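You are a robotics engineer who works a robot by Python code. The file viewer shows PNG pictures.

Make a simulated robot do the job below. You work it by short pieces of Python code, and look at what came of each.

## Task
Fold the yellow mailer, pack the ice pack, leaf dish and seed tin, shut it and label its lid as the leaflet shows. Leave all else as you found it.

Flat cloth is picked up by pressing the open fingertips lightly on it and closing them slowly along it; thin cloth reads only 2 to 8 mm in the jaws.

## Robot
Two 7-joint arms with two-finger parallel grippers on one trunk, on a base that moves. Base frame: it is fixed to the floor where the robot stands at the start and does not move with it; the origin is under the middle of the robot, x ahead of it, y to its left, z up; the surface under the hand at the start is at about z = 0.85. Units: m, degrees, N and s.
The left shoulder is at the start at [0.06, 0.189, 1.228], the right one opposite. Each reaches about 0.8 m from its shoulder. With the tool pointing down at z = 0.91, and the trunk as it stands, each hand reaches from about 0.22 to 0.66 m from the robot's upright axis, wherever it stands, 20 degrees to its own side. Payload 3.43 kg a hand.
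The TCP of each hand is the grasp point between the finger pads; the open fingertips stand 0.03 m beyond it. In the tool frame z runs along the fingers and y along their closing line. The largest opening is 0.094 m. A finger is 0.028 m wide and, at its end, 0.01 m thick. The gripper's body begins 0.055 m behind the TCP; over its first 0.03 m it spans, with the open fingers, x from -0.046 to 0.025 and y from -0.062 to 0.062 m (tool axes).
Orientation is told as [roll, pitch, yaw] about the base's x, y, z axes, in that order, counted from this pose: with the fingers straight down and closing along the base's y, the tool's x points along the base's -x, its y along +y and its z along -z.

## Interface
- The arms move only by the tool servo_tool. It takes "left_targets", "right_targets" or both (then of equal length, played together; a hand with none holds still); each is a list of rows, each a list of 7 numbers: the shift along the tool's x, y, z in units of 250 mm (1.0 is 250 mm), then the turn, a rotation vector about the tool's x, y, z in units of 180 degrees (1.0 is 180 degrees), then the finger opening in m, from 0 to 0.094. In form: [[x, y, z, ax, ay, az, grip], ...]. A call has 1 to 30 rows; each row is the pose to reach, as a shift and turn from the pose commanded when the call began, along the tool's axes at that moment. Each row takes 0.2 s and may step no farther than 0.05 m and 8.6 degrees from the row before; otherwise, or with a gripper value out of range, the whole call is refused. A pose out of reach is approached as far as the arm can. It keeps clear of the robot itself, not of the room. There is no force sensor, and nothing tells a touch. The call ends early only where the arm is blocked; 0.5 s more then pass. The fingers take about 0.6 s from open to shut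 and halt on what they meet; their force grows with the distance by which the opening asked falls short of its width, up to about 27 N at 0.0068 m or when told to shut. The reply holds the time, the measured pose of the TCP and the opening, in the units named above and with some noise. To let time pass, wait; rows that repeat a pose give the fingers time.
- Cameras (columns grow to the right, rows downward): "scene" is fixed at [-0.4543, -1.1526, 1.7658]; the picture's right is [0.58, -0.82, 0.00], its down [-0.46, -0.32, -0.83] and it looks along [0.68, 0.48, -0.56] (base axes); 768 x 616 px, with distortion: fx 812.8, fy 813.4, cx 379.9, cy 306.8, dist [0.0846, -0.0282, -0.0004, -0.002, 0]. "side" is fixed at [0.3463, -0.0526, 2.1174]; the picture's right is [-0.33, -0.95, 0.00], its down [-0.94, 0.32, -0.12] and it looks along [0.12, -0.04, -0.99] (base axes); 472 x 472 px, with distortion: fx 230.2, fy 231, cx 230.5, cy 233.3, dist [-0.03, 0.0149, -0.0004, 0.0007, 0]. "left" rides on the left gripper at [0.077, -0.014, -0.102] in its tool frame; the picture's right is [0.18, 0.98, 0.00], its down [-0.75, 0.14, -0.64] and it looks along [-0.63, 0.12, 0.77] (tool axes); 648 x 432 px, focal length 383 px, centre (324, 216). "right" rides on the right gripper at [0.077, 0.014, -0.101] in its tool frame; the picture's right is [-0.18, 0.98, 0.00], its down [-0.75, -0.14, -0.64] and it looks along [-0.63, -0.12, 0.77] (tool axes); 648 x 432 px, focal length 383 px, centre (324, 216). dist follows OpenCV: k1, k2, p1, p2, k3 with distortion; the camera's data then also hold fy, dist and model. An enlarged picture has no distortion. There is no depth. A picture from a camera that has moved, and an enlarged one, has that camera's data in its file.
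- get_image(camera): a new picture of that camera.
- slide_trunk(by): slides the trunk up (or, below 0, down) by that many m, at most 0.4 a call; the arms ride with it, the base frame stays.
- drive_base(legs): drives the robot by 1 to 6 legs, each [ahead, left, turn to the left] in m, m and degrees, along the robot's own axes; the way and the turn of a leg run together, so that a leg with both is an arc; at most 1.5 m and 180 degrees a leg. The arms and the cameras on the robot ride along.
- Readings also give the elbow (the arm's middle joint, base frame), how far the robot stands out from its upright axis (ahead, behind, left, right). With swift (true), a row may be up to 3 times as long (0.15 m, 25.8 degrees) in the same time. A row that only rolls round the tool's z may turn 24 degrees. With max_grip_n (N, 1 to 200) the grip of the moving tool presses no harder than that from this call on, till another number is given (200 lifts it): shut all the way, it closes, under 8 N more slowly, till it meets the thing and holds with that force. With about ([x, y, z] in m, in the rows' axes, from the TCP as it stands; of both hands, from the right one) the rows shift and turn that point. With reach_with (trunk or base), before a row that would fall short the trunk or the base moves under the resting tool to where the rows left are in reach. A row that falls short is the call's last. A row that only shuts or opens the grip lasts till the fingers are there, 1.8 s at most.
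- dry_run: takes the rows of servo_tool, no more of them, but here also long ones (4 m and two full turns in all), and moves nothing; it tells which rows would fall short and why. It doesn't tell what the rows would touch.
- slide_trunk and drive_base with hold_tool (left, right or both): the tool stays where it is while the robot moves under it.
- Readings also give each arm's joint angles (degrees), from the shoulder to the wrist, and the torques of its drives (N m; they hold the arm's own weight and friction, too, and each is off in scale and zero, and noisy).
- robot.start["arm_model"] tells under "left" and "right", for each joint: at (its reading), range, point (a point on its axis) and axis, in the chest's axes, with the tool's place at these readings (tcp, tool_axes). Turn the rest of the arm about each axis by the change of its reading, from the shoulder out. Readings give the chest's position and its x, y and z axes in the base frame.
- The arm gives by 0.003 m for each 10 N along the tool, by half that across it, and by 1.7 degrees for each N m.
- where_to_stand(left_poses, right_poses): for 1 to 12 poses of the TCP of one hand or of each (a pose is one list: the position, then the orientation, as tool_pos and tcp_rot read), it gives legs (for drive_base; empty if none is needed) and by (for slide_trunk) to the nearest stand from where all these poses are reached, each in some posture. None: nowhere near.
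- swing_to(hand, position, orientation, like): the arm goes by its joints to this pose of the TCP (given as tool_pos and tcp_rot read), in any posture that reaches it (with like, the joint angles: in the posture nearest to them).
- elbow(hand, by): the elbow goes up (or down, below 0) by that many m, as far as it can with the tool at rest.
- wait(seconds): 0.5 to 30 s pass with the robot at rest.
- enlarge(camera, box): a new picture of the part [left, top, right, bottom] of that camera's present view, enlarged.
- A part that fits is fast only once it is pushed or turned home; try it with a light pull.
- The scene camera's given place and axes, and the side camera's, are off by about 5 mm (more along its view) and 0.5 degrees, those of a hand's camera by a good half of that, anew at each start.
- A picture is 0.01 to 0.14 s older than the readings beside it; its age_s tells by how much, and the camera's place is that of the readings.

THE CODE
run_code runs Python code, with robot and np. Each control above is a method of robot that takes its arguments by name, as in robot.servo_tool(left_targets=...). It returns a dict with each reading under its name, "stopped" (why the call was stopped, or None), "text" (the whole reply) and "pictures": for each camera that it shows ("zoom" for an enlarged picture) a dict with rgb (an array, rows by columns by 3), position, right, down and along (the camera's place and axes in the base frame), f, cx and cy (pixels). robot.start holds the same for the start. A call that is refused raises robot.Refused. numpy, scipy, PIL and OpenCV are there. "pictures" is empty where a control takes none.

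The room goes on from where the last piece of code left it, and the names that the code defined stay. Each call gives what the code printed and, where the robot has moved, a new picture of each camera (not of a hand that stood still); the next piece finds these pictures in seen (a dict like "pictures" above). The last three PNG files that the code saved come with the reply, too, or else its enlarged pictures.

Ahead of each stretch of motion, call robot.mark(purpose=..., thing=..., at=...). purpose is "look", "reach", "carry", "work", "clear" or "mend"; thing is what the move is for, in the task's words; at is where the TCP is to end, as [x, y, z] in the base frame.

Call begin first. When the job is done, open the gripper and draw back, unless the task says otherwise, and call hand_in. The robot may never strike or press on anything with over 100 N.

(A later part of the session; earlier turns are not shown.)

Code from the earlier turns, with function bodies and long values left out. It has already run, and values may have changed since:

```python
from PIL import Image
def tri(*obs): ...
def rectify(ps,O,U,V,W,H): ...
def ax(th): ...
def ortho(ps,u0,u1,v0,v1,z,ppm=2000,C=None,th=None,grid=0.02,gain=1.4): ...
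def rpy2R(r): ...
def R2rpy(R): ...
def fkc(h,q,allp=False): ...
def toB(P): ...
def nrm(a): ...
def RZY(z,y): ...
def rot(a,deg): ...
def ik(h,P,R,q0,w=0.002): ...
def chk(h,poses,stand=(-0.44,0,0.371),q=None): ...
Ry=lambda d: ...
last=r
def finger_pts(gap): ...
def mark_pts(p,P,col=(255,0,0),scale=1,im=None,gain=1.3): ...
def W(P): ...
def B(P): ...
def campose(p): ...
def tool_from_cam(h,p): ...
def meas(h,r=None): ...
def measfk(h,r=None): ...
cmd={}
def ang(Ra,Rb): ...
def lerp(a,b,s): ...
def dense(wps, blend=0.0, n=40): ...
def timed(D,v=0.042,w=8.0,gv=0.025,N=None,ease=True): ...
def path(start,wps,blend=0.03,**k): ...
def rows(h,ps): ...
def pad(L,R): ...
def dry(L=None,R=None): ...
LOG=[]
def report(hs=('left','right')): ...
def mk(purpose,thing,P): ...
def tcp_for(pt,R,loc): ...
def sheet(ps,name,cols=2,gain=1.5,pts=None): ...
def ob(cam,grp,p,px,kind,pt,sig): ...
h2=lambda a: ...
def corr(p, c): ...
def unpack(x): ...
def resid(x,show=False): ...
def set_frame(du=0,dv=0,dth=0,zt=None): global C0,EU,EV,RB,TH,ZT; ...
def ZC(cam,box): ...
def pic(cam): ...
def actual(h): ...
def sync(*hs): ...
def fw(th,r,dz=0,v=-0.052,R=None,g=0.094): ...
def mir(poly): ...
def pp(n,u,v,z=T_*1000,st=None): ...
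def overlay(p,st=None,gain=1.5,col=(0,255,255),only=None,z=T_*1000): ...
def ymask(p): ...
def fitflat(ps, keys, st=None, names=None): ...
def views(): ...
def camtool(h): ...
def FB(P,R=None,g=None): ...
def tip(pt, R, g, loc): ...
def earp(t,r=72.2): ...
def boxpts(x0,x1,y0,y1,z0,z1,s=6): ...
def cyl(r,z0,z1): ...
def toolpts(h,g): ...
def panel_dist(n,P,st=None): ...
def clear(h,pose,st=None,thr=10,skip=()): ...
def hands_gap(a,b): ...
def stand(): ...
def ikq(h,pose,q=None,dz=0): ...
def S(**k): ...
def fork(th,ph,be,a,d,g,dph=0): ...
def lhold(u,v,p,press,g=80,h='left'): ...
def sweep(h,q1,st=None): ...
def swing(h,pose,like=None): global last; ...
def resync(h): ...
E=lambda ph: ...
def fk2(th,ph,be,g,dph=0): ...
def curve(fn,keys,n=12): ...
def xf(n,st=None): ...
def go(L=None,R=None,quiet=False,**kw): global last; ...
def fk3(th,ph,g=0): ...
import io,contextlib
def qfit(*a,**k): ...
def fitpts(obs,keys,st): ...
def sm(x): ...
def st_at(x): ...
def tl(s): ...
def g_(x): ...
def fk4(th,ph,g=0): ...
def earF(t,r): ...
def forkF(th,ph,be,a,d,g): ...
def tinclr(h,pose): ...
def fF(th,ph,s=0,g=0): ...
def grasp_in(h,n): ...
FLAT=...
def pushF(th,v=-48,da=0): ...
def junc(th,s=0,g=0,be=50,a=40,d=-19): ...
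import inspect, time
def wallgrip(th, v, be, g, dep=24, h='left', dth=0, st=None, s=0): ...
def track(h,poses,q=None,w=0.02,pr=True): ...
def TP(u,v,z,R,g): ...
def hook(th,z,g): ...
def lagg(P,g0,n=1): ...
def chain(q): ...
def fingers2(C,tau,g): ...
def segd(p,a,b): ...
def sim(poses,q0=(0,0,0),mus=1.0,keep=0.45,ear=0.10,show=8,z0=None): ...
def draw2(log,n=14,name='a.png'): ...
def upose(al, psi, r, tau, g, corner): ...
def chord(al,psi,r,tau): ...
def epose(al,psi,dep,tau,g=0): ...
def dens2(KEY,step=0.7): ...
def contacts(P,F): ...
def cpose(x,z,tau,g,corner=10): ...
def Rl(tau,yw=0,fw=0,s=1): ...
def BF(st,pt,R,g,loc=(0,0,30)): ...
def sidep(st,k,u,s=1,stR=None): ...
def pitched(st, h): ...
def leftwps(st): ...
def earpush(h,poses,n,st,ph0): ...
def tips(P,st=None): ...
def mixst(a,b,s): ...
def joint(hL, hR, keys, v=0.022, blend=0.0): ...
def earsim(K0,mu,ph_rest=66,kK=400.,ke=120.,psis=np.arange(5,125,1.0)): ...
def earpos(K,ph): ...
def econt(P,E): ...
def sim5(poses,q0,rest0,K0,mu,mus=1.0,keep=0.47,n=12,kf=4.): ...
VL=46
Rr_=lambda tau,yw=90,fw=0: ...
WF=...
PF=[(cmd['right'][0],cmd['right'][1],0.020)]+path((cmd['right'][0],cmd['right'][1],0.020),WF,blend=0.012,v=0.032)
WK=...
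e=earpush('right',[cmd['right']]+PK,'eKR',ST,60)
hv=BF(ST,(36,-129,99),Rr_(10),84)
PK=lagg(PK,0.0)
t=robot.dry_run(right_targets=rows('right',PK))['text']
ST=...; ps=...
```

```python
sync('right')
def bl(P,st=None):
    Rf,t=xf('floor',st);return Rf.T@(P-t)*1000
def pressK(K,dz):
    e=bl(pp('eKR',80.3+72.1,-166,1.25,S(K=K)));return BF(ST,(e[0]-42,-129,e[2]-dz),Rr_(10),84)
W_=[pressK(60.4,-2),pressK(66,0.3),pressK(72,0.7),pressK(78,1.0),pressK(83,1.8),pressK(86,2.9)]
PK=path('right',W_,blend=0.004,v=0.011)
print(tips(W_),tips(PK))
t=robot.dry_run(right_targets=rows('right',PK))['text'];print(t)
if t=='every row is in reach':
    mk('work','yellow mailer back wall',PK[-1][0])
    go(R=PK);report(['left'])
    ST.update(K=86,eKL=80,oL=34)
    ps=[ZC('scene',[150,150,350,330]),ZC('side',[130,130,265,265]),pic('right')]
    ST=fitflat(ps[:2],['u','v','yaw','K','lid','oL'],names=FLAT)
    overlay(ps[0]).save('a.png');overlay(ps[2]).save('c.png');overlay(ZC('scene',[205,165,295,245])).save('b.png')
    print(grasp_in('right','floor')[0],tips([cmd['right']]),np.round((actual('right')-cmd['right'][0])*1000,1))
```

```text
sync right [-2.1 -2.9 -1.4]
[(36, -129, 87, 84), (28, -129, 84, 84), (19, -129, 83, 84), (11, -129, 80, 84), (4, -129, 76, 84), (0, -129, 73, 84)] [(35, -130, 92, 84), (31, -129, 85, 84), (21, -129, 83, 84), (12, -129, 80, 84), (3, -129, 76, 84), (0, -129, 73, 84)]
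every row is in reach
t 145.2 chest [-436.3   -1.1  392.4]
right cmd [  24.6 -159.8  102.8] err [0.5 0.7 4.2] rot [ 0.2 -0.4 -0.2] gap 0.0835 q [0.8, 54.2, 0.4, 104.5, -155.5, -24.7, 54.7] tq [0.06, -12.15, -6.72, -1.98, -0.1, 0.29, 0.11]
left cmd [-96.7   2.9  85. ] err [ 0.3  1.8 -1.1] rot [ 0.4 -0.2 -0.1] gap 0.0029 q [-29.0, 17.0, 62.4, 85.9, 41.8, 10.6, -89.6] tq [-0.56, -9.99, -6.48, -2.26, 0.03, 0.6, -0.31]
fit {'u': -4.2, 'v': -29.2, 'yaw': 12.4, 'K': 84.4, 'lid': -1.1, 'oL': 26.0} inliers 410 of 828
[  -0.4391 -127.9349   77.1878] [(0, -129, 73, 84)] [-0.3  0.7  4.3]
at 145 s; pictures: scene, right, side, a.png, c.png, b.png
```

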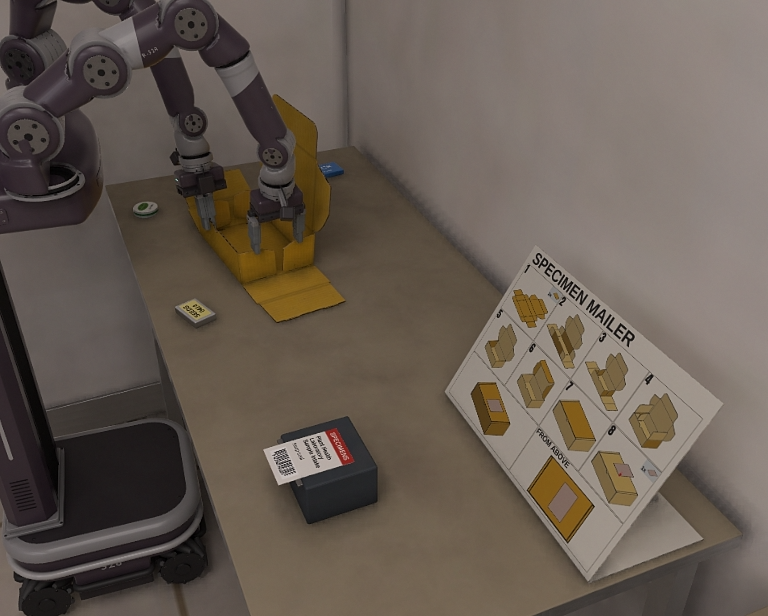

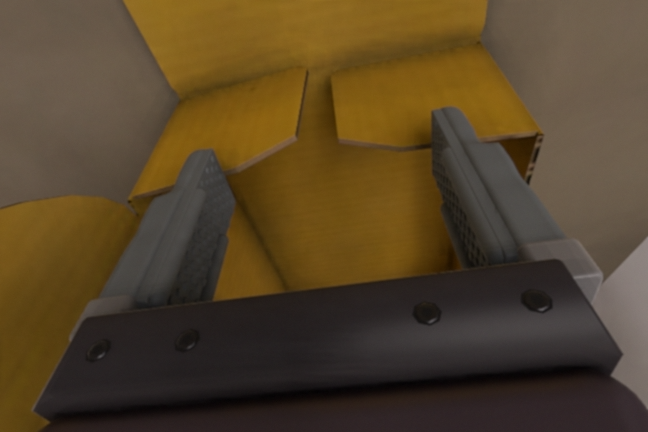

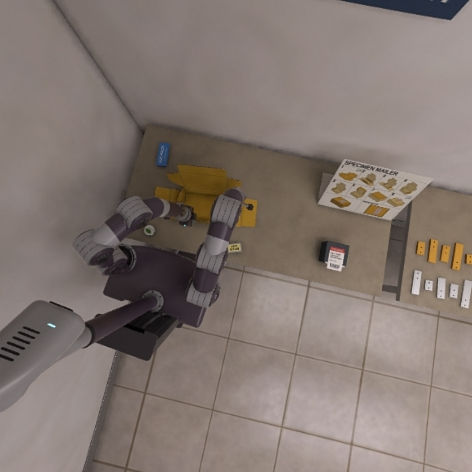

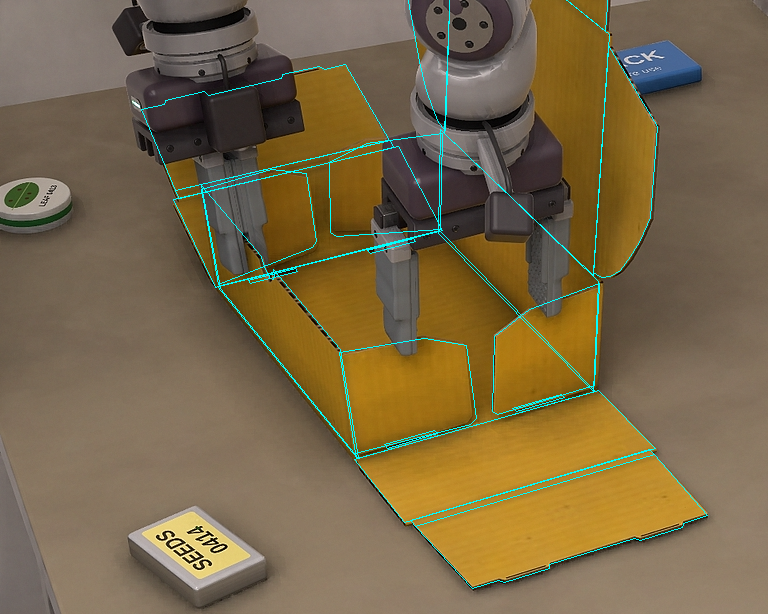

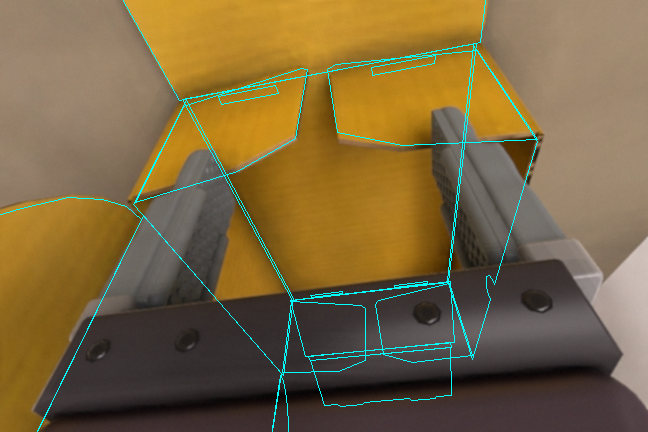

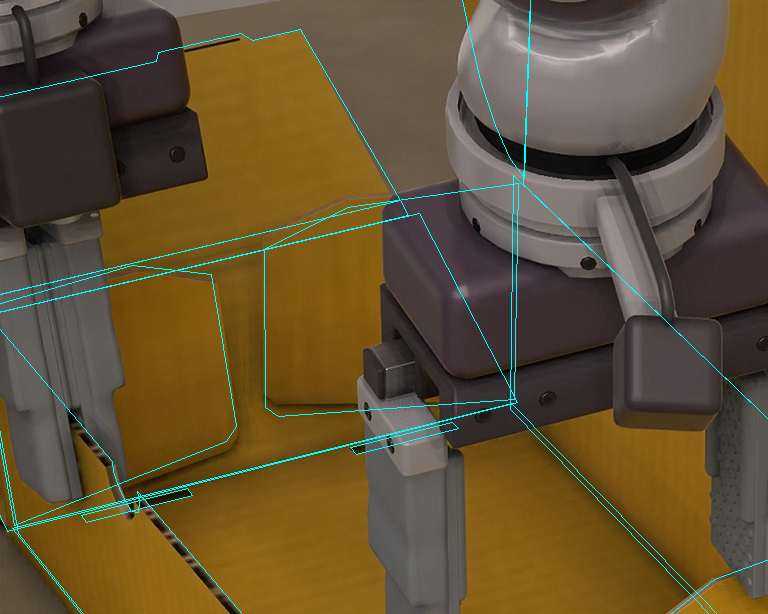

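```python
src=inspect.getsource(sim)
src=src.replace("def sim(","def simb(").replace("keep=0.45","keep=0.53,ty=np.radians(13)")
src=src.replace("e=(K/2*np.where(keep*x>rest,(1-keep)*x**2+rest**2*(1-1/keep),(x-rest)**2)).sum()","tp=rest/keep+ty;e=(K*np.where(x>tp,(tp-rest)**2/2+(1-keep)*(x*x-tp*tp)/2+keep*ty*(x-tp),(x-rest)**2/2)).sum()")
src=src.replace("rest=np.maximum(rest,keep*q)","rest=np.maximum(rest,keep*(q-ty))").replace("K=270.;","K=np.array([270.,ks,ks]);").replace("show=8,","show=8,ks=270.,").replace("kc=12.","kc=6.")
exec(src)
KB=[epose(39,0,10,44),cpose(101,109,44,0),cpose(86,119,44,0),cpose(66,100,44,0),cpose(42,70,44,2),cpose(22,77,43,14),cpose(-1,93,42,28),
 chord(87,66,23,42),chord(87,90,30,38),chord(88,115,37,28),chord(88,140,43,17),chord(89,160,46,8),chord(89,174,44,2)]
D=dens2(KB,1.1)
for mus,ks,off in ((1,270,(0,0)),(1,500,(0,0)),(0.4,270,(3,0)),(1,270,(5,0))):
    with contextlib.redirect_stdout(io.StringIO()):
        lg=simb([(c+off,t,g) for c,t,g in D],q0=(39,0,0),mus=mus,ks=ks,ear=0.04,show=999)
    print(mus,ks,off)
    for i in np.linspace(10,len(lg)-1,16).astype(int): print('   ',np.round(lg[i][1][0]),np.round(np.degrees(lg[i][0])),[(c[0],c[1],c[2],c[3]) for c in lg[i][2]])
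```

```text
1 270 (0, 0)
    [118.  93.] [41.  2.  2.] [((0, 1), 2, 1.0, 0.1)]
    [106. 104.] [45.  4.  4.] [((0, 1), 2, 0.85, 0.3)]
    [ 92. 111.] [49.  7.  6.] [((0, 1), 2, 0.81, 0.5)]
    [79. 99.] [52.  7.  6.] [((0, 1), 2, 0.58, 0.6)]
    [68. 86.] [55.  6.  5.] [((0, 1), 2, 0.35, 0.9)]
    [58. 73.] [58.  4.  2.] [((0, 1), 2, 0.12, 1.2)]
    [47. 63.] [63.  1.  0.] [((0, 1), 1, 0.37, 1.7)]
    [34. 65.] [75.  1.  0.] [((0, 1), 1, 0.24, 2.5)]
    [24. 72.] [84.  5.  1.] [((0, 1), 2, 0.02, 2.7)]
    [12. 78.] [91. 13.  8.] [((0, 1), 2, 0.14, 3.4)]
    [-3. 83.] [91. 31. 17.] [((0, 0), 2, 0.19, 2.2), ((0, 1), 2, 0.32, 1.6)]
    [-11.  77.] [91. 46. 27.] [((0, 0), 2, 0.28, 4.4)]
    [-16.  63.] [91. 62. 42.] [((0, 0), 2, 0.38, 4.4)]
    [-16.  49.] [91. 76. 55.] [((0, 0), 2, 0.48, 4.3)]
    [-12.  38.] [88. 85. 67.] [((0, 0), 2, 0.59, 4.1), ((1, 0), 0, 0.46, 2.7), ((1, 6), 0, 0.67, 0.5)]
    [-5. 35.] [90. 78. 96.] [((0, 0), 2, 0.6, 1.2), ((0, 6), 2, 0.37, 6.9), ((1, 6), 0, 0.66, 8.8), ((1, 5), 0, 1.0, 4.5)]
1 500 (0, 0)
    [118.  93.] [42.  1.  1.] [((0, 1), 2, 1.0, 0.1)]
    [106. 104.] [47.  3.  2.] [((0, 1), 2, 0.84, 0.3)]
    [ 92. 111.] [51.  4.  4.] [((0, 1), 2, 0.8, 0.5)]
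    [79. 99.] [54.  4.  3.] [((0, 1), 2, 0.58, 0.7)]
    [68. 86.] [56.  3.  3.] [((0, 1), 2, 0.35, 0.9)]
    [58. 73.] [58.  2.  1.] [((0, 1), 2, 0.12, 1.2)]
    [47. 63.] [63.  0.  0.] [((0, 1), 1, 0.37, 1.7)]
    [34. 65.] [75.  0.  0.] [((0, 1), 1, 0.24, 2.5)]
    [24. 72.] [84.  3.  1.] [((0, 1), 2, 0.02, 2.8)]
    [12. 78.] [91. 11.  7.] [((0, 1), 2, 0.14, 5.7)]
    [-3. 83.] [91. 30. 17.] [((0, 0), 2, 0.19, 3.2), ((0, 1), 2, 0.32, 3.4)]
    [-11.  77.] [91. 45. 26.] [((0, 0), 2, 0.28, 8.0)]
    [-16.  63.] [91. 62. 41.] [((0, 0), 2, 0.38, 8.1)]
    [-16.  49.] [91. 75. 55.] [((0, 0), 2, 0.48, 8.0)]
    [-12.  38.] [88. 85. 66.] [((0, 0), 2, 0.59, 7.6), ((1, 0), 0, 0.46, 0.2)]
    [-5. 35.] [89. 78. 95.] [((0, 0), 2, 0.6, 4.9), ((0, 6), 2, 0.37, 8.2), ((1, 6), 0, 0.66, 10.6), ((1, 5), 0, 1.0, 7.3)]
0.4 270 (3, 0)
    [121.  93.] [41.  2.  2.] [((0, 1), 2, 1.0, 0.1)]
    [109. 104.] [45.  4.  4.] [((0, 1), 2, 0.87, 0.3)]
    [ 95. 111.] [49.  6.  5.] [((0, 1), 2, 0.83, 0.4)]
    [82. 99.] [51.  6.  5.] [((0, 1), 2, 0.6, 0.6)]
    [71. 86.] [53.  6.  5.] [((0, 1), 2, 0.38, 0.8)]
    [61. 73.] [56.  4.  2.] [((0, 1), 2, 0.15, 1.1)]
    [50. 63.] [61.  1.  0.] [((0, 1), 1, 0.59, 1.5)]
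    [37. 65.] [73.  1.  0.] [((0, 1), 1, 0.37, 2.3)]
    [27. 72.] [82.  5.  1.] [((0, 1), 2, 0.03, 2.7)]
    [15. 78.] [90. 10.  6.] [((0, 1), 2, 0.14, 2.8)]
    [-0. 83.] [91. 26. 17.] [((0, 1), 2, 0.3, 3.1)]
    [-8. 77.] [91. 44. 27.] [((0, 0), 2, 0.25, 5.0)]
    [-13.  63.] [84. 61. 48.] [((0, 0), 2, 0.47, 3.9), ((1, 0), 0, 0.66, 0.1)]
    [-13.  49.] [83. 70. 62.] [((0, 0), 2, 0.57, 4.4), ((1, 0), 0, 0.54, 1.8), ('fix', 2, 0.13, 2.0)]
    [-9. 38.] [87. 79. 76.] [((0, 0), 2, 0.59, 5.3), ('fix', 2, 0.09, 5.4)]
    [-2. 35.] [88. 80. 97.] [((0, 0), 2, 0.6, 1.7), ((0, 6), 2, 0.37, 8.7), ((1, 6), 0, 0.66, 0.2), ((1, 5), 0, 1.0, 0.7), ('fix', 2, 0.08, 10.7)]
1 270 (5, 0)
    [123.  93.] [40.  1.  1.] [((0, 1), 2, 1.0, 0.1)]
    [111. 104.] [44.  4.  3.] [((0, 1), 2, 0.89, 0.2)]
    [ 97. 111.] [48.  6.  5.] [((0, 1), 2, 0.85, 0.4)]
    [84. 99.] [50.  6.  5.] [((0, 1), 2, 0.62, 0.5)]
    [73. 86.] [52.  6.  5.] [((0, 1), 2, 0.39, 0.8)]
    [63. 73.] [55.  4.  3.] [((0, 1), 2, 0.16, 1.0)]
    [52. 63.] [60.  1.  0.] [((0, 1), 1, 0.74, 1.4)]
    [39. 65.] [71.  1.  0.] [((0, 1), 1, 0.47, 2.2)]
    [29. 72.] [81.  5.  1.] [((0, 1), 2, 0.03, 2.5)]
    [17. 78.] [89.  9.  5.] [((0, 1), 2, 0.13, 2.6)]
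    [ 2. 83.] [91. 25. 15.] [((0, 1), 2, 0.28, 3.1)]
    [-6. 77.] [91. 45. 23.] [((0, 0), 2, 0.22, 5.1)]
    [-11.  63.] [91. 65. 41.] [((0, 0), 2, 0.31, 5.3)]
    [-11.  49.] [91. 80. 56.] [((0, 0), 2, 0.43, 4.9)]
    [-7. 38.] [87. 87. 70.] [((0, 0), 2, 0.56, 4.8), ('fix', 2, 0.07, 3.0)]
    [ 0. 35.] [87. 89. 90.] [((0, 0), 2, 0.58, 2.9), ((0, 6), 2, 0.36, 11.5), ((0, 5), 1, 1.0, 4.0), ('fix', 2, 0.07, 17.6), ('fix', 3, 1.0, 3.5)]
at 145 s; pictures: none, as the robot has not moved
```

```python
UW=-10
pre=sidep(ST,(np.array([166.,46.]),44,0),UW)
P0=(cmd['left'][0],cmd['left'][1],0.020)
PL=[P0]+path(P0,[BF(ST,(-84,VL+8,102),Rl(12,-88),20),BF(ST,(-50,190,112),Rl(28,-40),0),BF(ST,(-15,292,92),Rl(42,-4),0),pre],blend=0.03,v=0.042,w=8.3)
for p in PL: print(tips([p])[0],clear('left',p,thr=12),round(hands_gap(p,cmd['right'])))
t=robot.dry_run(left_targets=rows('left',PL))['text'];print(t)
if t=='every row is in reach':
    mk('reach','yellow mailer left side wall',pre[0])
    go(L=PL);report(['right'])
    ST.update(F=84)
    ps=[ZC('scene',[150,150,350,330]),ZC('side',[130,130,265,265]),pic('left'),pic('right')]
    ST=fitflat(ps[:3],['u','v','yaw','K','lid','oL'],names=FLAT)
    overlay(ps[0]).save('a.png');overlay(ps[2]).save('b.png');overlay(ps[3]).save('c.png')
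    print(grasp_in('right','floor')[0],grasp_in('left','floor')[0],tips([cmd['left']]),np.round((actual('left')-cmd['left'][0])*1000,1))
```

```text
(-83, 46, 56, 20) ['f+/F 8', 'f-/F 8'] 120
(-84, 50, 79, 20) ['f+/F 8', 'f-/F 9'] 125
(-80, 69, 102, 18) [] 154
(-75, 91, 104, 15) [] 178
(-70, 112, 106, 11) [] 197
(-65, 134, 108, 8) [] 217
(-59, 155, 109, 5) [] 241
(-54, 176, 110, 2) [] 266
(-47, 198, 109, 0) [] 290
(-41, 219, 106, 0) [] 313
(-33, 240, 102, 0) [] 336
(-26, 261, 98, 0) [] 358
(-19, 281, 91, 0) [] 381
(-12, 291, 63, 0) [] 399
(-10, 290, 47, 0) [] 399
every row is in reach
t 149.4 chest [-435.1    0.1  393.2]
left cmd [-81.1 272.7  68.8] err [ 0.4 -0.  -1.7] rot [-0.1  0.1  0.1] gap 0.0 q [39.9, 36.3, 59.8, 70.4, 52.1, 51.4, -74.6] tq [-0.69, -13.5, -7.44, -1.8, 0.11, 0.88, -0.13]
right cmd [  24.6 -159.8  102.8] err [0.7 1.2 4.1] rot [ 0.  -0.  -0.4] gap 0.0839 q [0.8, 54.4, 0.3, 104.2, -156.1, -25.2, 55.3] tq [-0.11, -11.3, -6.97, -1.88, -0.18, 0.36, 0.03]
fit {'u': -4.2, 'v': -29.0, 'yaw': 12.5, 'K': 84.6, 'lid': -0.9, 'oL': 24.9} inliers 555 of 1242
[  -0.812  -127.2298   76.501 ] [-13.693  289.3561  46.5516] [(-10, 290, 47, 0)] [-1.4 -0.9 -1.1]
at 149 s; pictures: scene, left, side, a.png, b.png, c.png
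```

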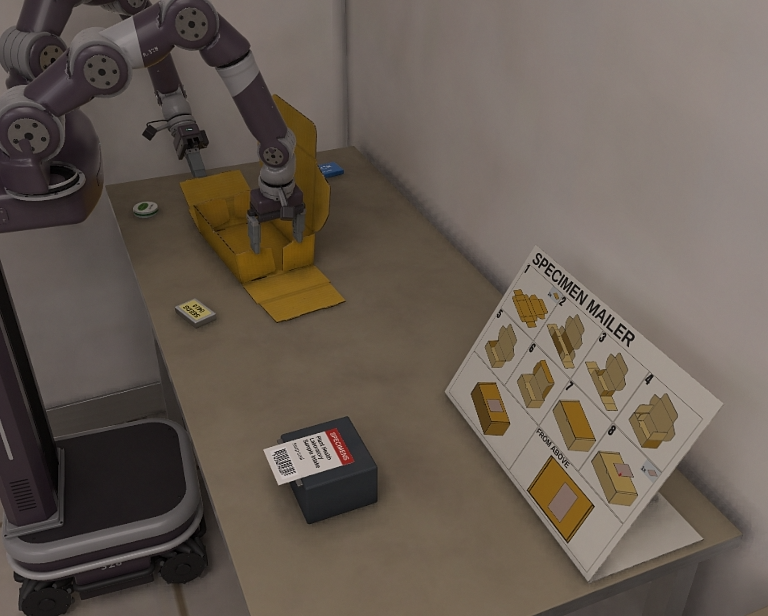

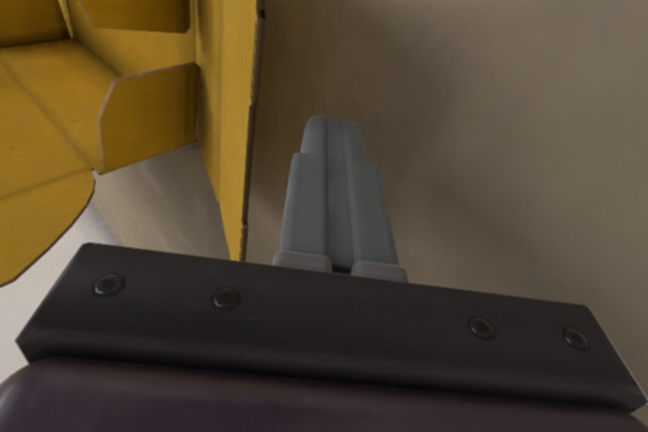

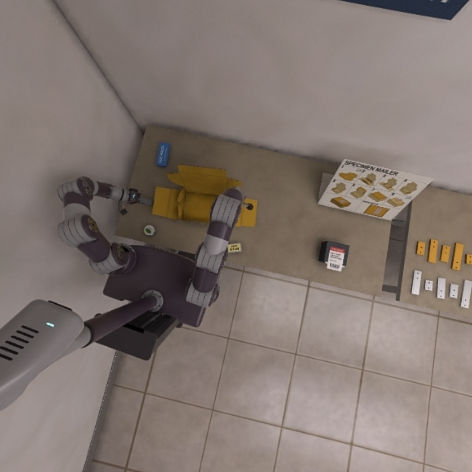

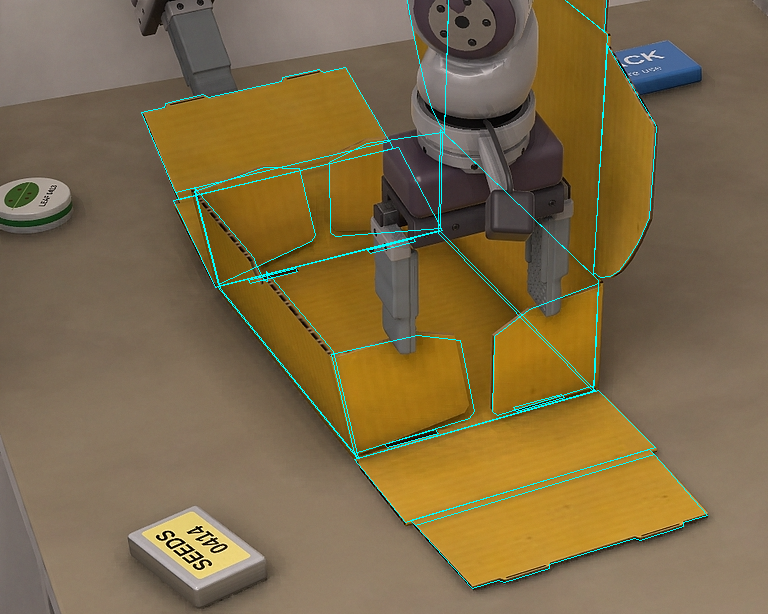

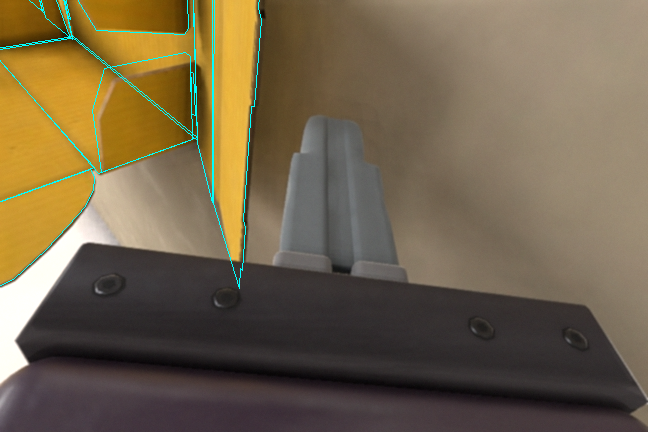

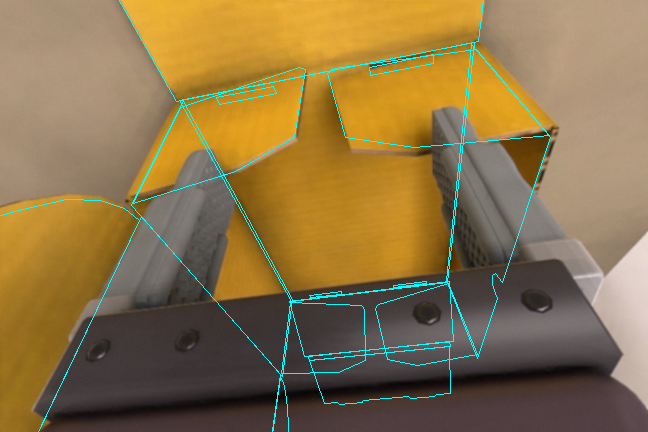

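```python
sync('left')
keys=[epose(25,0,10,44),epose(32,2,10,44),epose(39,3,10,44),cpose(101,109,44,0),cpose(86,118,44,0),cpose(66,100,44,0),cpose(42,71,44,2),cpose(22,76,43,14)]
PL=path('left',[sidep(ST,k,UW) for k in keys],blend=0.006,v=0.02)
print(tips(PL))
t=robot.dry_run(left_targets=rows('left',PL))['text'];print(t)
if t=='every row is in reach':
    mk('work','yellow mailer left side wall',PL[-1][0])
    go(L=PL);report(['right'])
    ST.update(oL=76,eKL=87,eFL=88,eFR=85)
    ps=[ZC('scene',[150,150,350,330]),ZC('side',[130,130,265,265]),pic('left'),pic('right')]
    ST=fitflat(ps[:2],['u','v','yaw','K','lid','oL'],names=['oR','iR','sR','K','lid','tuck','dL','dR','iL'])
    overlay(ps[0]).save('a.png');overlay(ps[2]).save('b.png');overlay(ps[3]).save('c.png')
    print(grasp_in('right','floor')[0],grasp_in('left','floor')[0],tips([cmd['left']]))
```

```text
sync left [-1.4 -0.9 -1.1]
[(-11, 279, 51, 0), (-10, 265, 64, 0), (-10, 254, 80, 0), (-10, 241, 95, 0), (-10, 226, 108, 0), (-10, 209, 104, 0), (-10, 195, 90, 0), (-10, 182, 75, 1), (-10, 167, 65, 8), (-10, 159, 66, 14)]
every row is in reach
t 152.0 chest [-434.9   -0.2  393.2]
left cmd [-52.6 144.   87.6] err [ 2.3 -1.1  0.2] rot [-0.2  0.1 -0.3] gap 0.0136 q [16.9, 24.9, 67.2, 76.9, 74.0, 45.3, -74.5] tq [-0.58, -12.57, -7.73, -2.23, 0.07, 1.07, -0.18]
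right cmd [  24.6 -159.8  102.8] err [1.2 1.  4.4] rot [-0.1  0.3 -0.4] gap 0.0835 q [0.8, 54.6, 0.1, 104.0, -156.6, -25.6, 55.9] tq [0.13, -10.27, -5.66, -0.94, -0.3, 0.19, 0.06]
fit {'u': -4.2, 'v': -29.1, 'yaw': 12.5, 'K': 84.2, 'lid': -0.4, 'oL': 79.2} inliers 410 of 748
[  -0.2186 -125.7577   76.9047] [ -9.3331 158.0627  66.7212] [(-10, 159, 66, 14)]
at 152 s; pictures: scene, left, side, a.png, b.png, c.png
```

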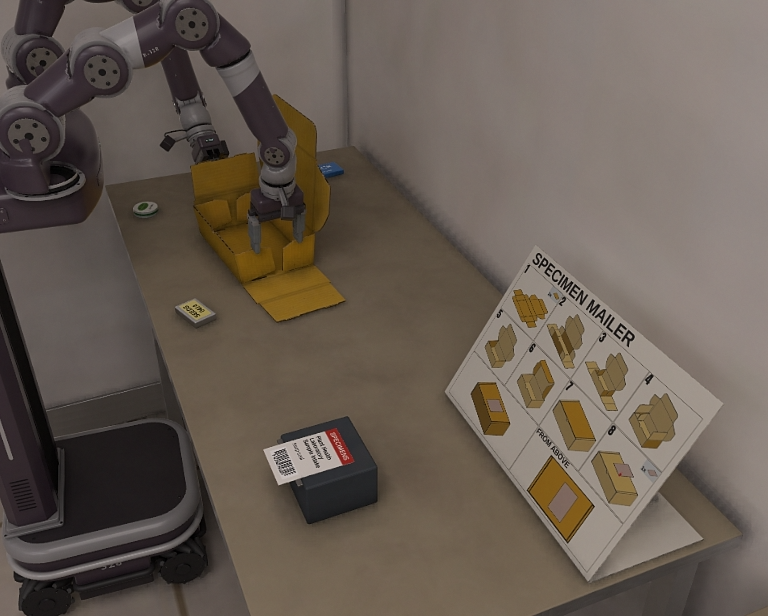

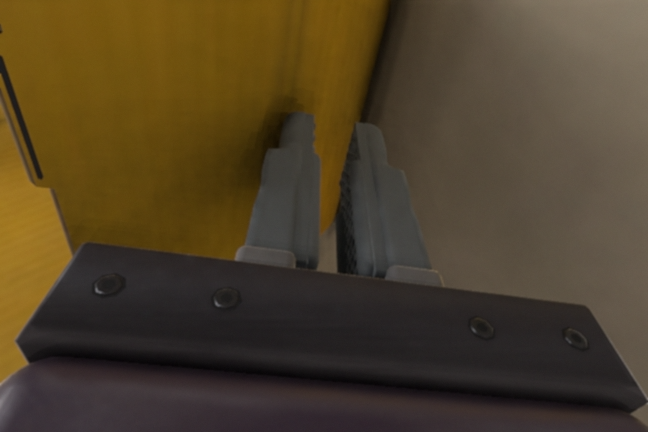

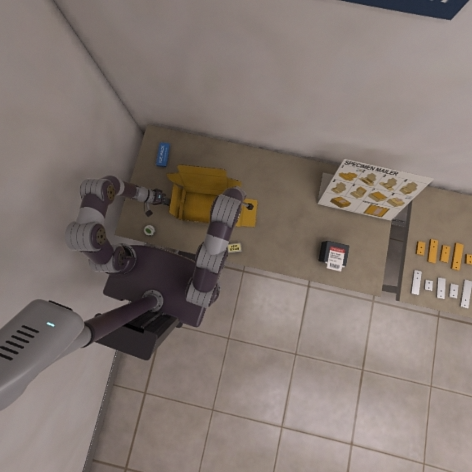

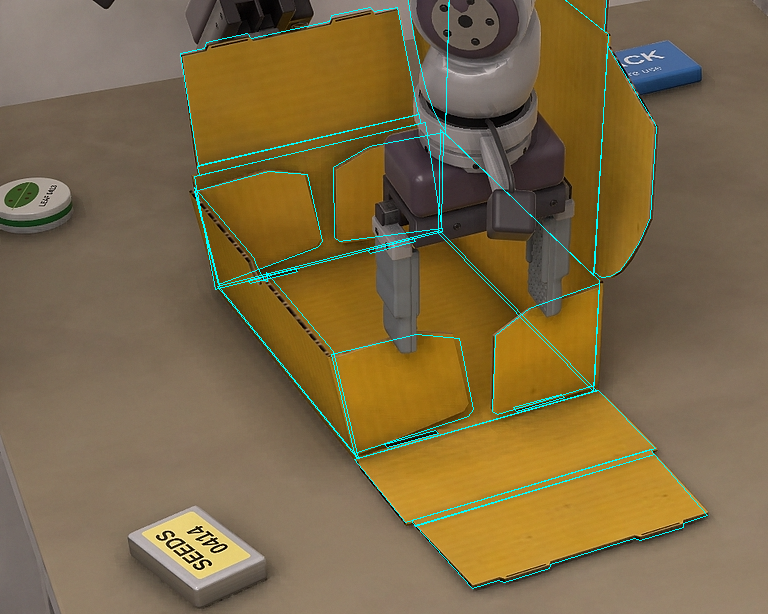

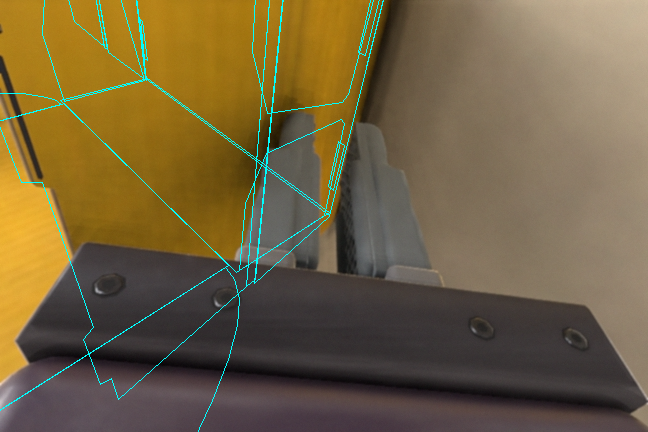

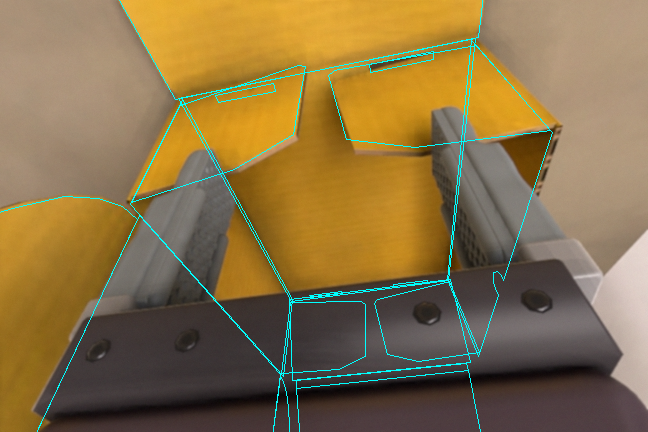

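```python
VH=125.0
keys=[cpose(-1,93,42,28),chord(87,66,23,42),chord(87,90,30,38),chord(88,115,37,28)]
PL=lagg(path('left',[sidep(ST,k,UW) for k in keys],blend=0.005,v=0.011,w=5),cmd['left'][2])[:-1]
PL[-1]=sidep(ST,keys[-1],UW)
print(tips(PL))
t=robot.dry_run(left_targets=rows('left',PL))['text'];print(t)
if t=='every row is in reach':
    mk('work','yellow mailer left inner wall',PL[-1][0])
    go(L=PL);report(['right'])
    ST.update(oL=89,sL=62,iL=52,eKL=90,eFL=90,F=83)
    ps=[ZC('scene',[150,150,350,330]),ZC('side',[130,130,265,265]),pic('left'),pic('right')]
    ST=fitflat(ps[:2],['u','v','yaw','K','lid'],names=['oR','iR','sR','K','lid','tuck','dL','dR'])
    overlay(ZC('scene',[190,165,290,255])).save('a.png');overlay(ps[2]).save('b.png');overlay(ps[3]).save('c.png')
    print(grasp_in('right','floor')[0],grasp_in('left','floor')[0],tips([cmd['left']]))
```

```text
[(-10, 154, 69, 14), (-10, 147, 75, 18), (-10, 138, 79, 24), (-10, 128, 83, 29), (-10, 119, 85, 31), (-10, 113, 76, 33), (-10, 110, 68, 41), (-10, 109, 62, 44), (-10, 108, 59, 45)]
every row is in reach
t 154.8 chest [-434.9   -0.9  393.7]
left cmd [-40.3  87.8  85.9] err [ 3.1 -0.4  3. ] rot [-0.1 -0.1  0.2] gap 0.0452 q [-1.4, 21.0, 62.9, 82.0, 77.0, 28.0, -59.7] tq [-0.75, -10.27, -6.77, -2.07, -0.05, 0.42, -0.17]
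right cmd [  24.6 -159.8  102.8] err [0.6 0.5 0.3] rot [-0.   0.6 -0.3] gap 0.0841 q [0.7, 54.9, 0.2, 103.9, -157.0, -25.5, 56.2] tq [-0.12, -13.72, -7.84, -2.67, -0.01, 0.07, 0.12]
fit {'u': 12.0, 'v': -74.5, 'yaw': 13.5, 'K': 85.8, 'lid': -1.8} inliers 328 of 598
[ -9.2563 -77.9856  75.2489] [-11.434  153.7419  63.4189] [(-13, 156, 59, 45)]
at 155 s; pictures: scene, left, side, a.png, b.png, c.png
```

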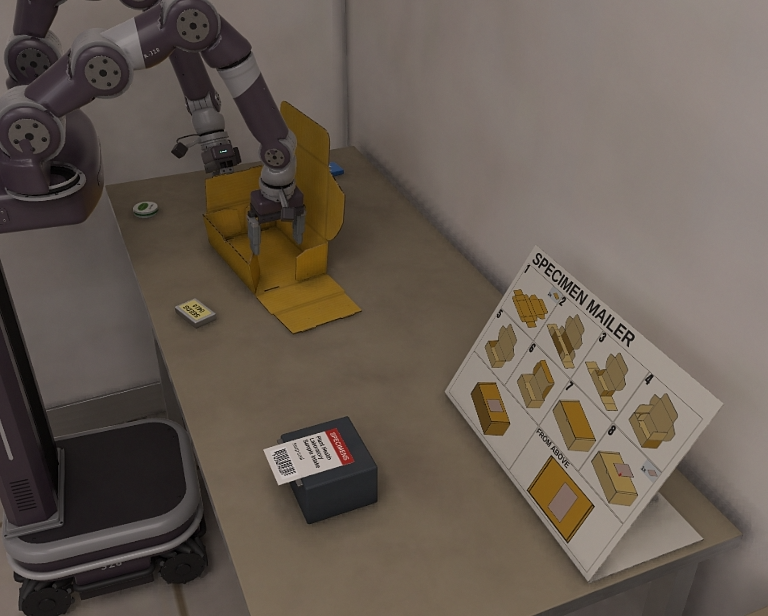

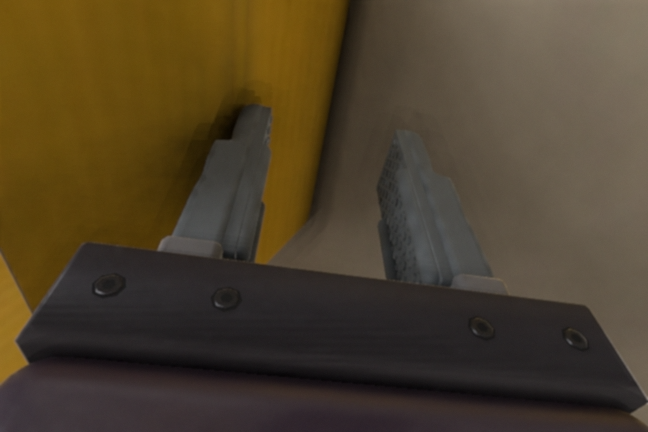

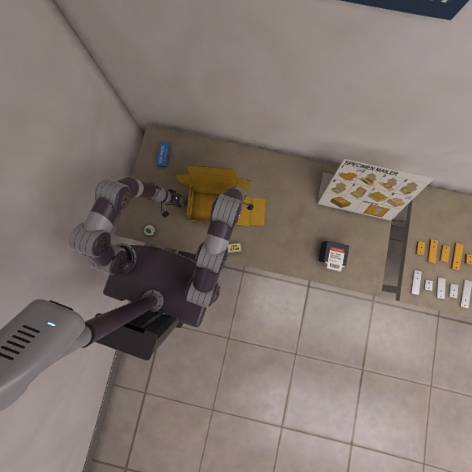

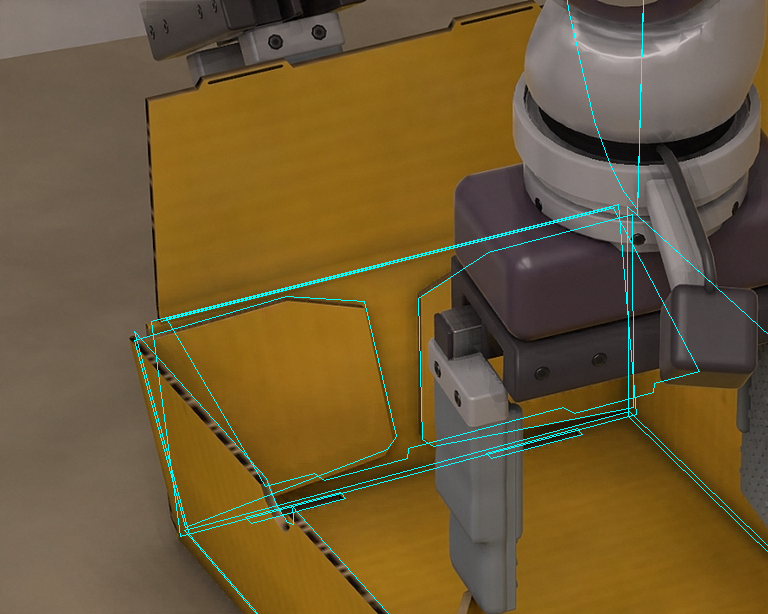

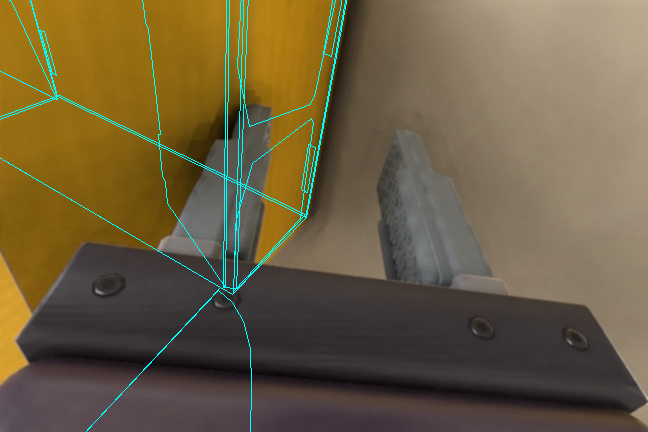

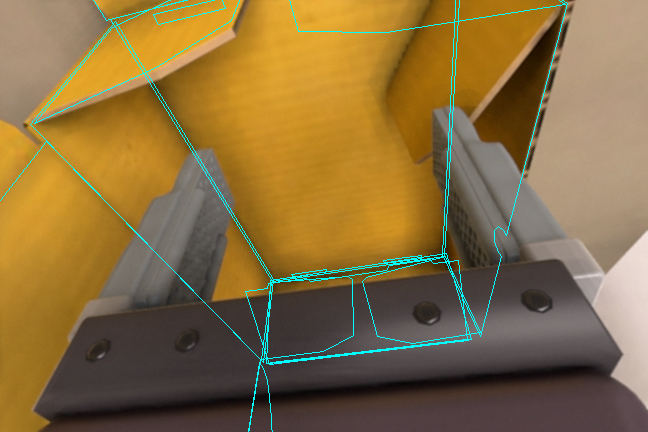

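```python
ST.update(oL=90,sL=2,iL=2,eKR=72,eFR=140)
ps=[ZC('scene',[170,90,380,345]),ZC('side',[130,130,275,275])]
ST=fitflat(ps,['u','v','yaw','K','lid','oL','roll','z'],names=['oR','iR','sR','K','lid','tuck','dL','dR','iL'])
a=ZC('scene',[195,190,255,260]);b=ZC('scene',[235,205,345,325]);c=ZC('side',[160,160,240,240])
sheet([a,b,c,pic('right')],'a.png',gain=1.7)
overlay(ps[0]).save('b.png');overlay(ps[1]).save('c.png')
for r in LOG[-3:]: print(r['t'],r['left_joint torques'],r['right_joint torques'])
print(last['text'])
```

```text
fit {'u': 11.1, 'v': -75.2, 'yaw': 13.7, 'K': 84.4, 'lid': -0.2, 'oL': 89.5, 'roll': -0.1, 'z': -0.5} inliers 470 of 748
149.4 [-0.69, -13.5, -7.44, -1.8, 0.11, 0.88, -0.13] [-0.11, -11.3, -6.97, -1.88, -0.18, 0.36, 0.03]
152.0 [-0.58, -12.57, -7.73, -2.23, 0.07, 1.07, -0.18] [0.13, -10.27, -5.66, -0.94, -0.3, 0.19, 0.06]
154.8 [-0.75, -10.27, -6.77, -2.07, -0.05, 0.42, -0.17] [-0.12, -13.72, -7.84, -2.67, -0.01, 0.07, 0.12]
t: 154.8
left_tool_pos: [0.7224, 0.0923, 0.9389]
left_tcp_rot: [-28.1, -0.1, -24.7]
left_finger_gap: 0.0452
left_joint angles: [-1.4, 21.0, 62.9, 82.0, 77.0, 28.0, -59.7]
left_joint torques: [-0.75, -10.27, -6.77, -2.07, -0.05, 0.42, -0.17]
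left_elbow: [0.6843, 0.2411, 1.3715]
right_tool_pos: [0.622, -0.1415, 0.9531]
right_tcp_rot: [0.6, -10.1, 64.6]
right_finger_gap: 0.0841
right_joint angles: [0.7, 54.9, 0.2, 103.9, -157.0, -25.5, 56.2]
right_joint torques: [-0.12, -13.72, -7.84, -2.67, -0.01, 0.07, 0.12]
right_elbow: [0.5036, -0.0954, 1.3987]
left joints allow a turn about the tool's z of: [130.0, -260.0]
trunk travel left (down, up): [-0.812, 0.178]
robot x, y, heading: [0.3523, 0.2643, -37.3]
stands out: [0.523, 0.251, 0.256, 0.281]
chest position: [0.3528, 0.2638, 1.2437]
chest axes: [[0.7963, -0.6049, -0.0013], [0.6049, 0.7963, 0.0001], [0.001, -0.0009, 1.0]]
at 155 s; pictures: a.png, b.png, c.png
```

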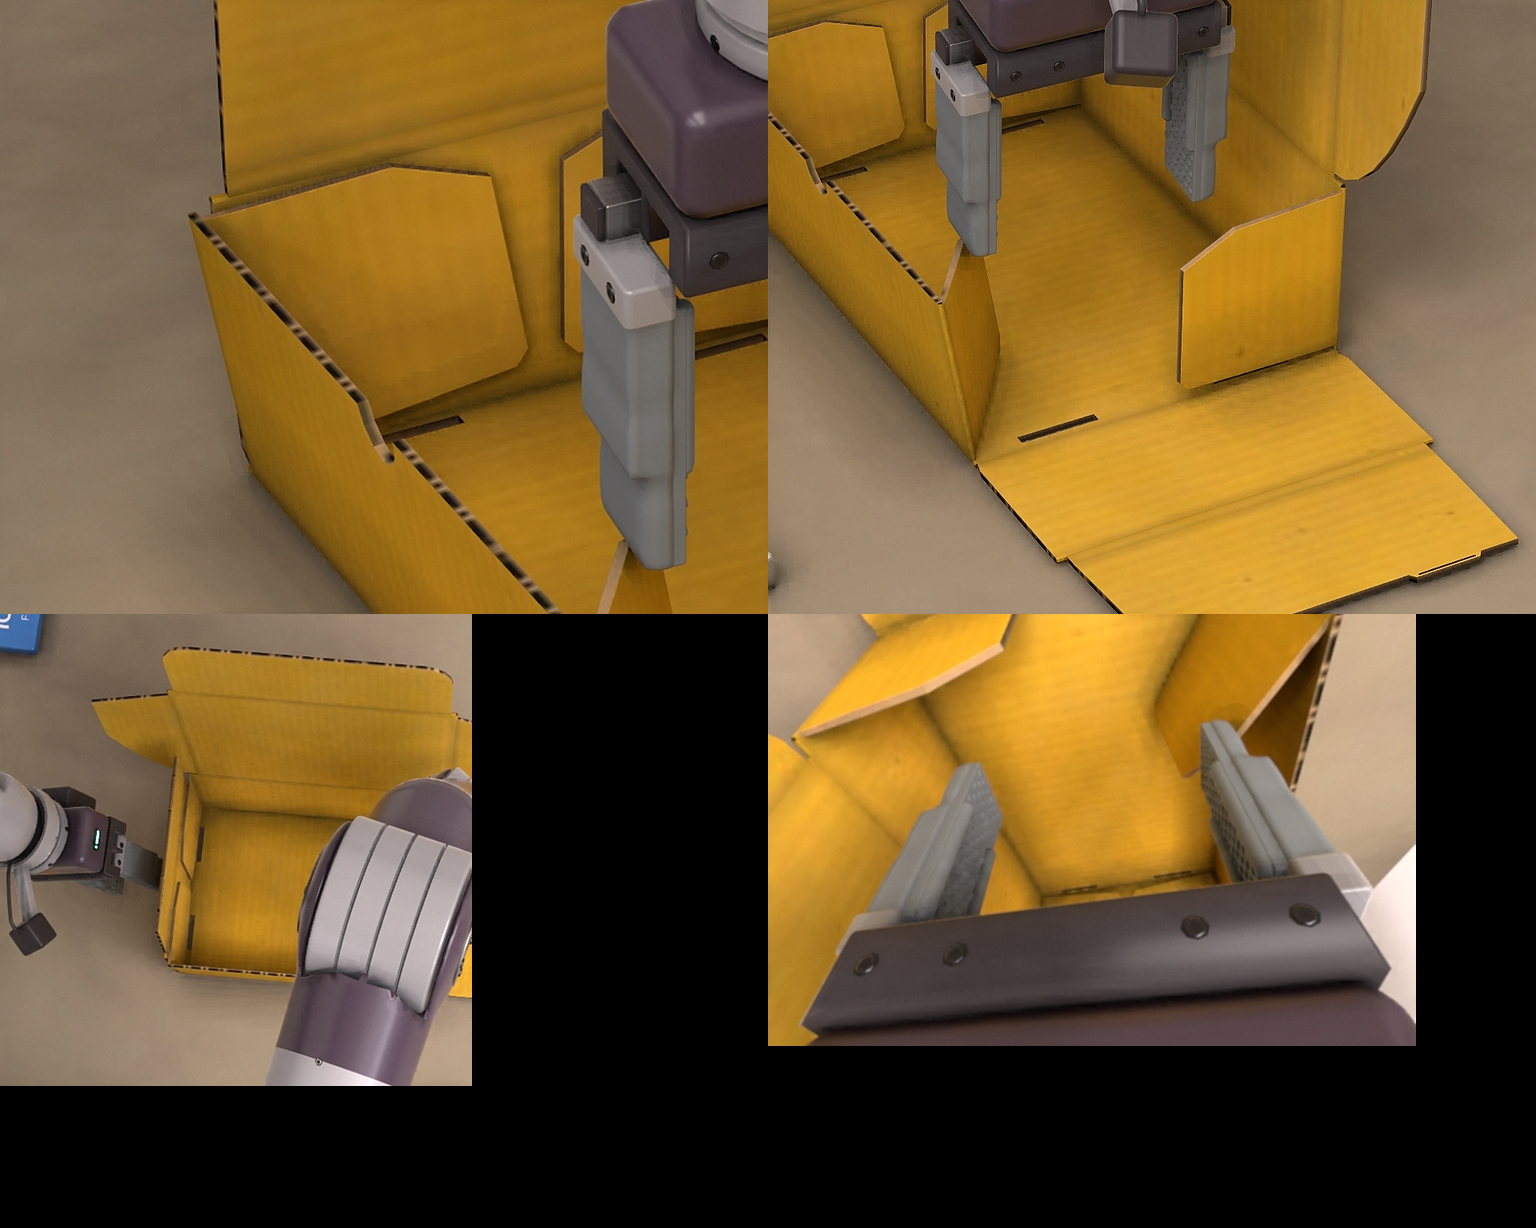

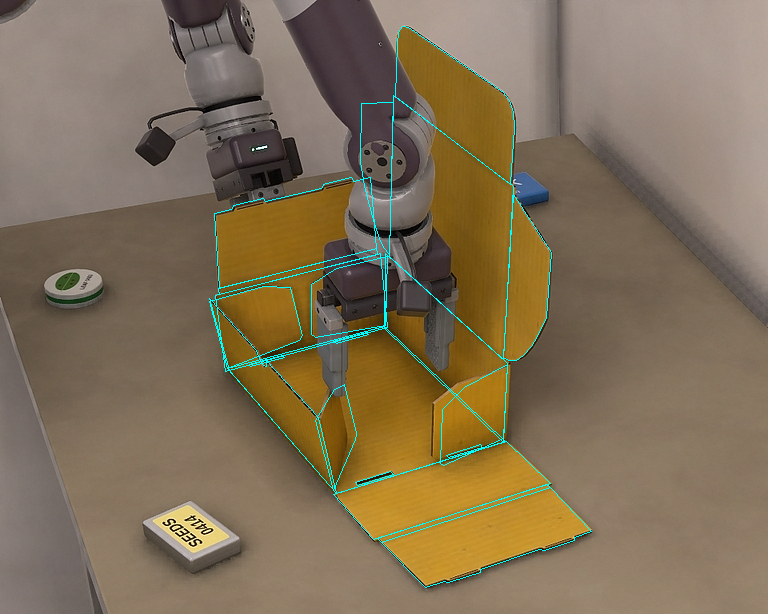

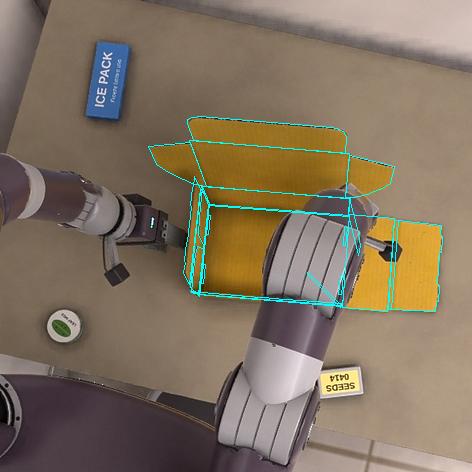

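```python
za=ZC('left',[190,40,350,200]);zb=ZC('right',[380,40,580,200]);zc=ZC('side',[165,185,205,225]);zd=ZC('scene',[240,235,280,285])
def fing(h,g=None):
    P,R=camtool(h);g=last[h+'_finger_gap']/2 if g is None else g/2
    return np.array([W(P+R@np.array([x,s*(g+y),0.03])) for s in (1,-1) for x in (-.014,.014) for y in (0,.010)])
ims=[mark_pts(p,fing(h),im=overlay(p,gain=1.9)) for p,h in ((za,'left'),(zb,'right'),(zc,'left'),(zd,'right'))]
w=max(i.width for i in ims);hh=max(i.height for i in ims);Sx=Image.new('RGB',(2*w,2*hh))
for i,im in enumerate(ims): Sx.paste(im,((i%2)*w,(i//2)*hh))
Sx.save('a.png');print(w,hh)
print(np.round([bl(B(p)) for p in fing('left')],1));print(np.round([bl(B(p)) for p in fing('right')],1))
```

```text
768 614
[[  4.4 173.8  53.6]
 [  4.6 182.6  48.9]
 [-23.6 174.3  53.6]
 [-23.4 183.1  48.9]
 [  3.7 133.9  74.8]
 [  3.6 125.1  79.5]
 [-24.3 134.4  74.8]
 [-24.4 125.5  79.5]]
[[-50.1 -62.8  78.5]
 [-60.1 -62.5  78.6]
 [-50.9 -90.3  73.5]
 [-60.9 -90.1  73.6]
 [ 33.9 -65.   77.6]
 [ 43.9 -65.3  77.5]
 [ 33.1 -92.6  72.6]
 [ 43.1 -92.9  72.5]]
at 155 s; pictures: a.png
```

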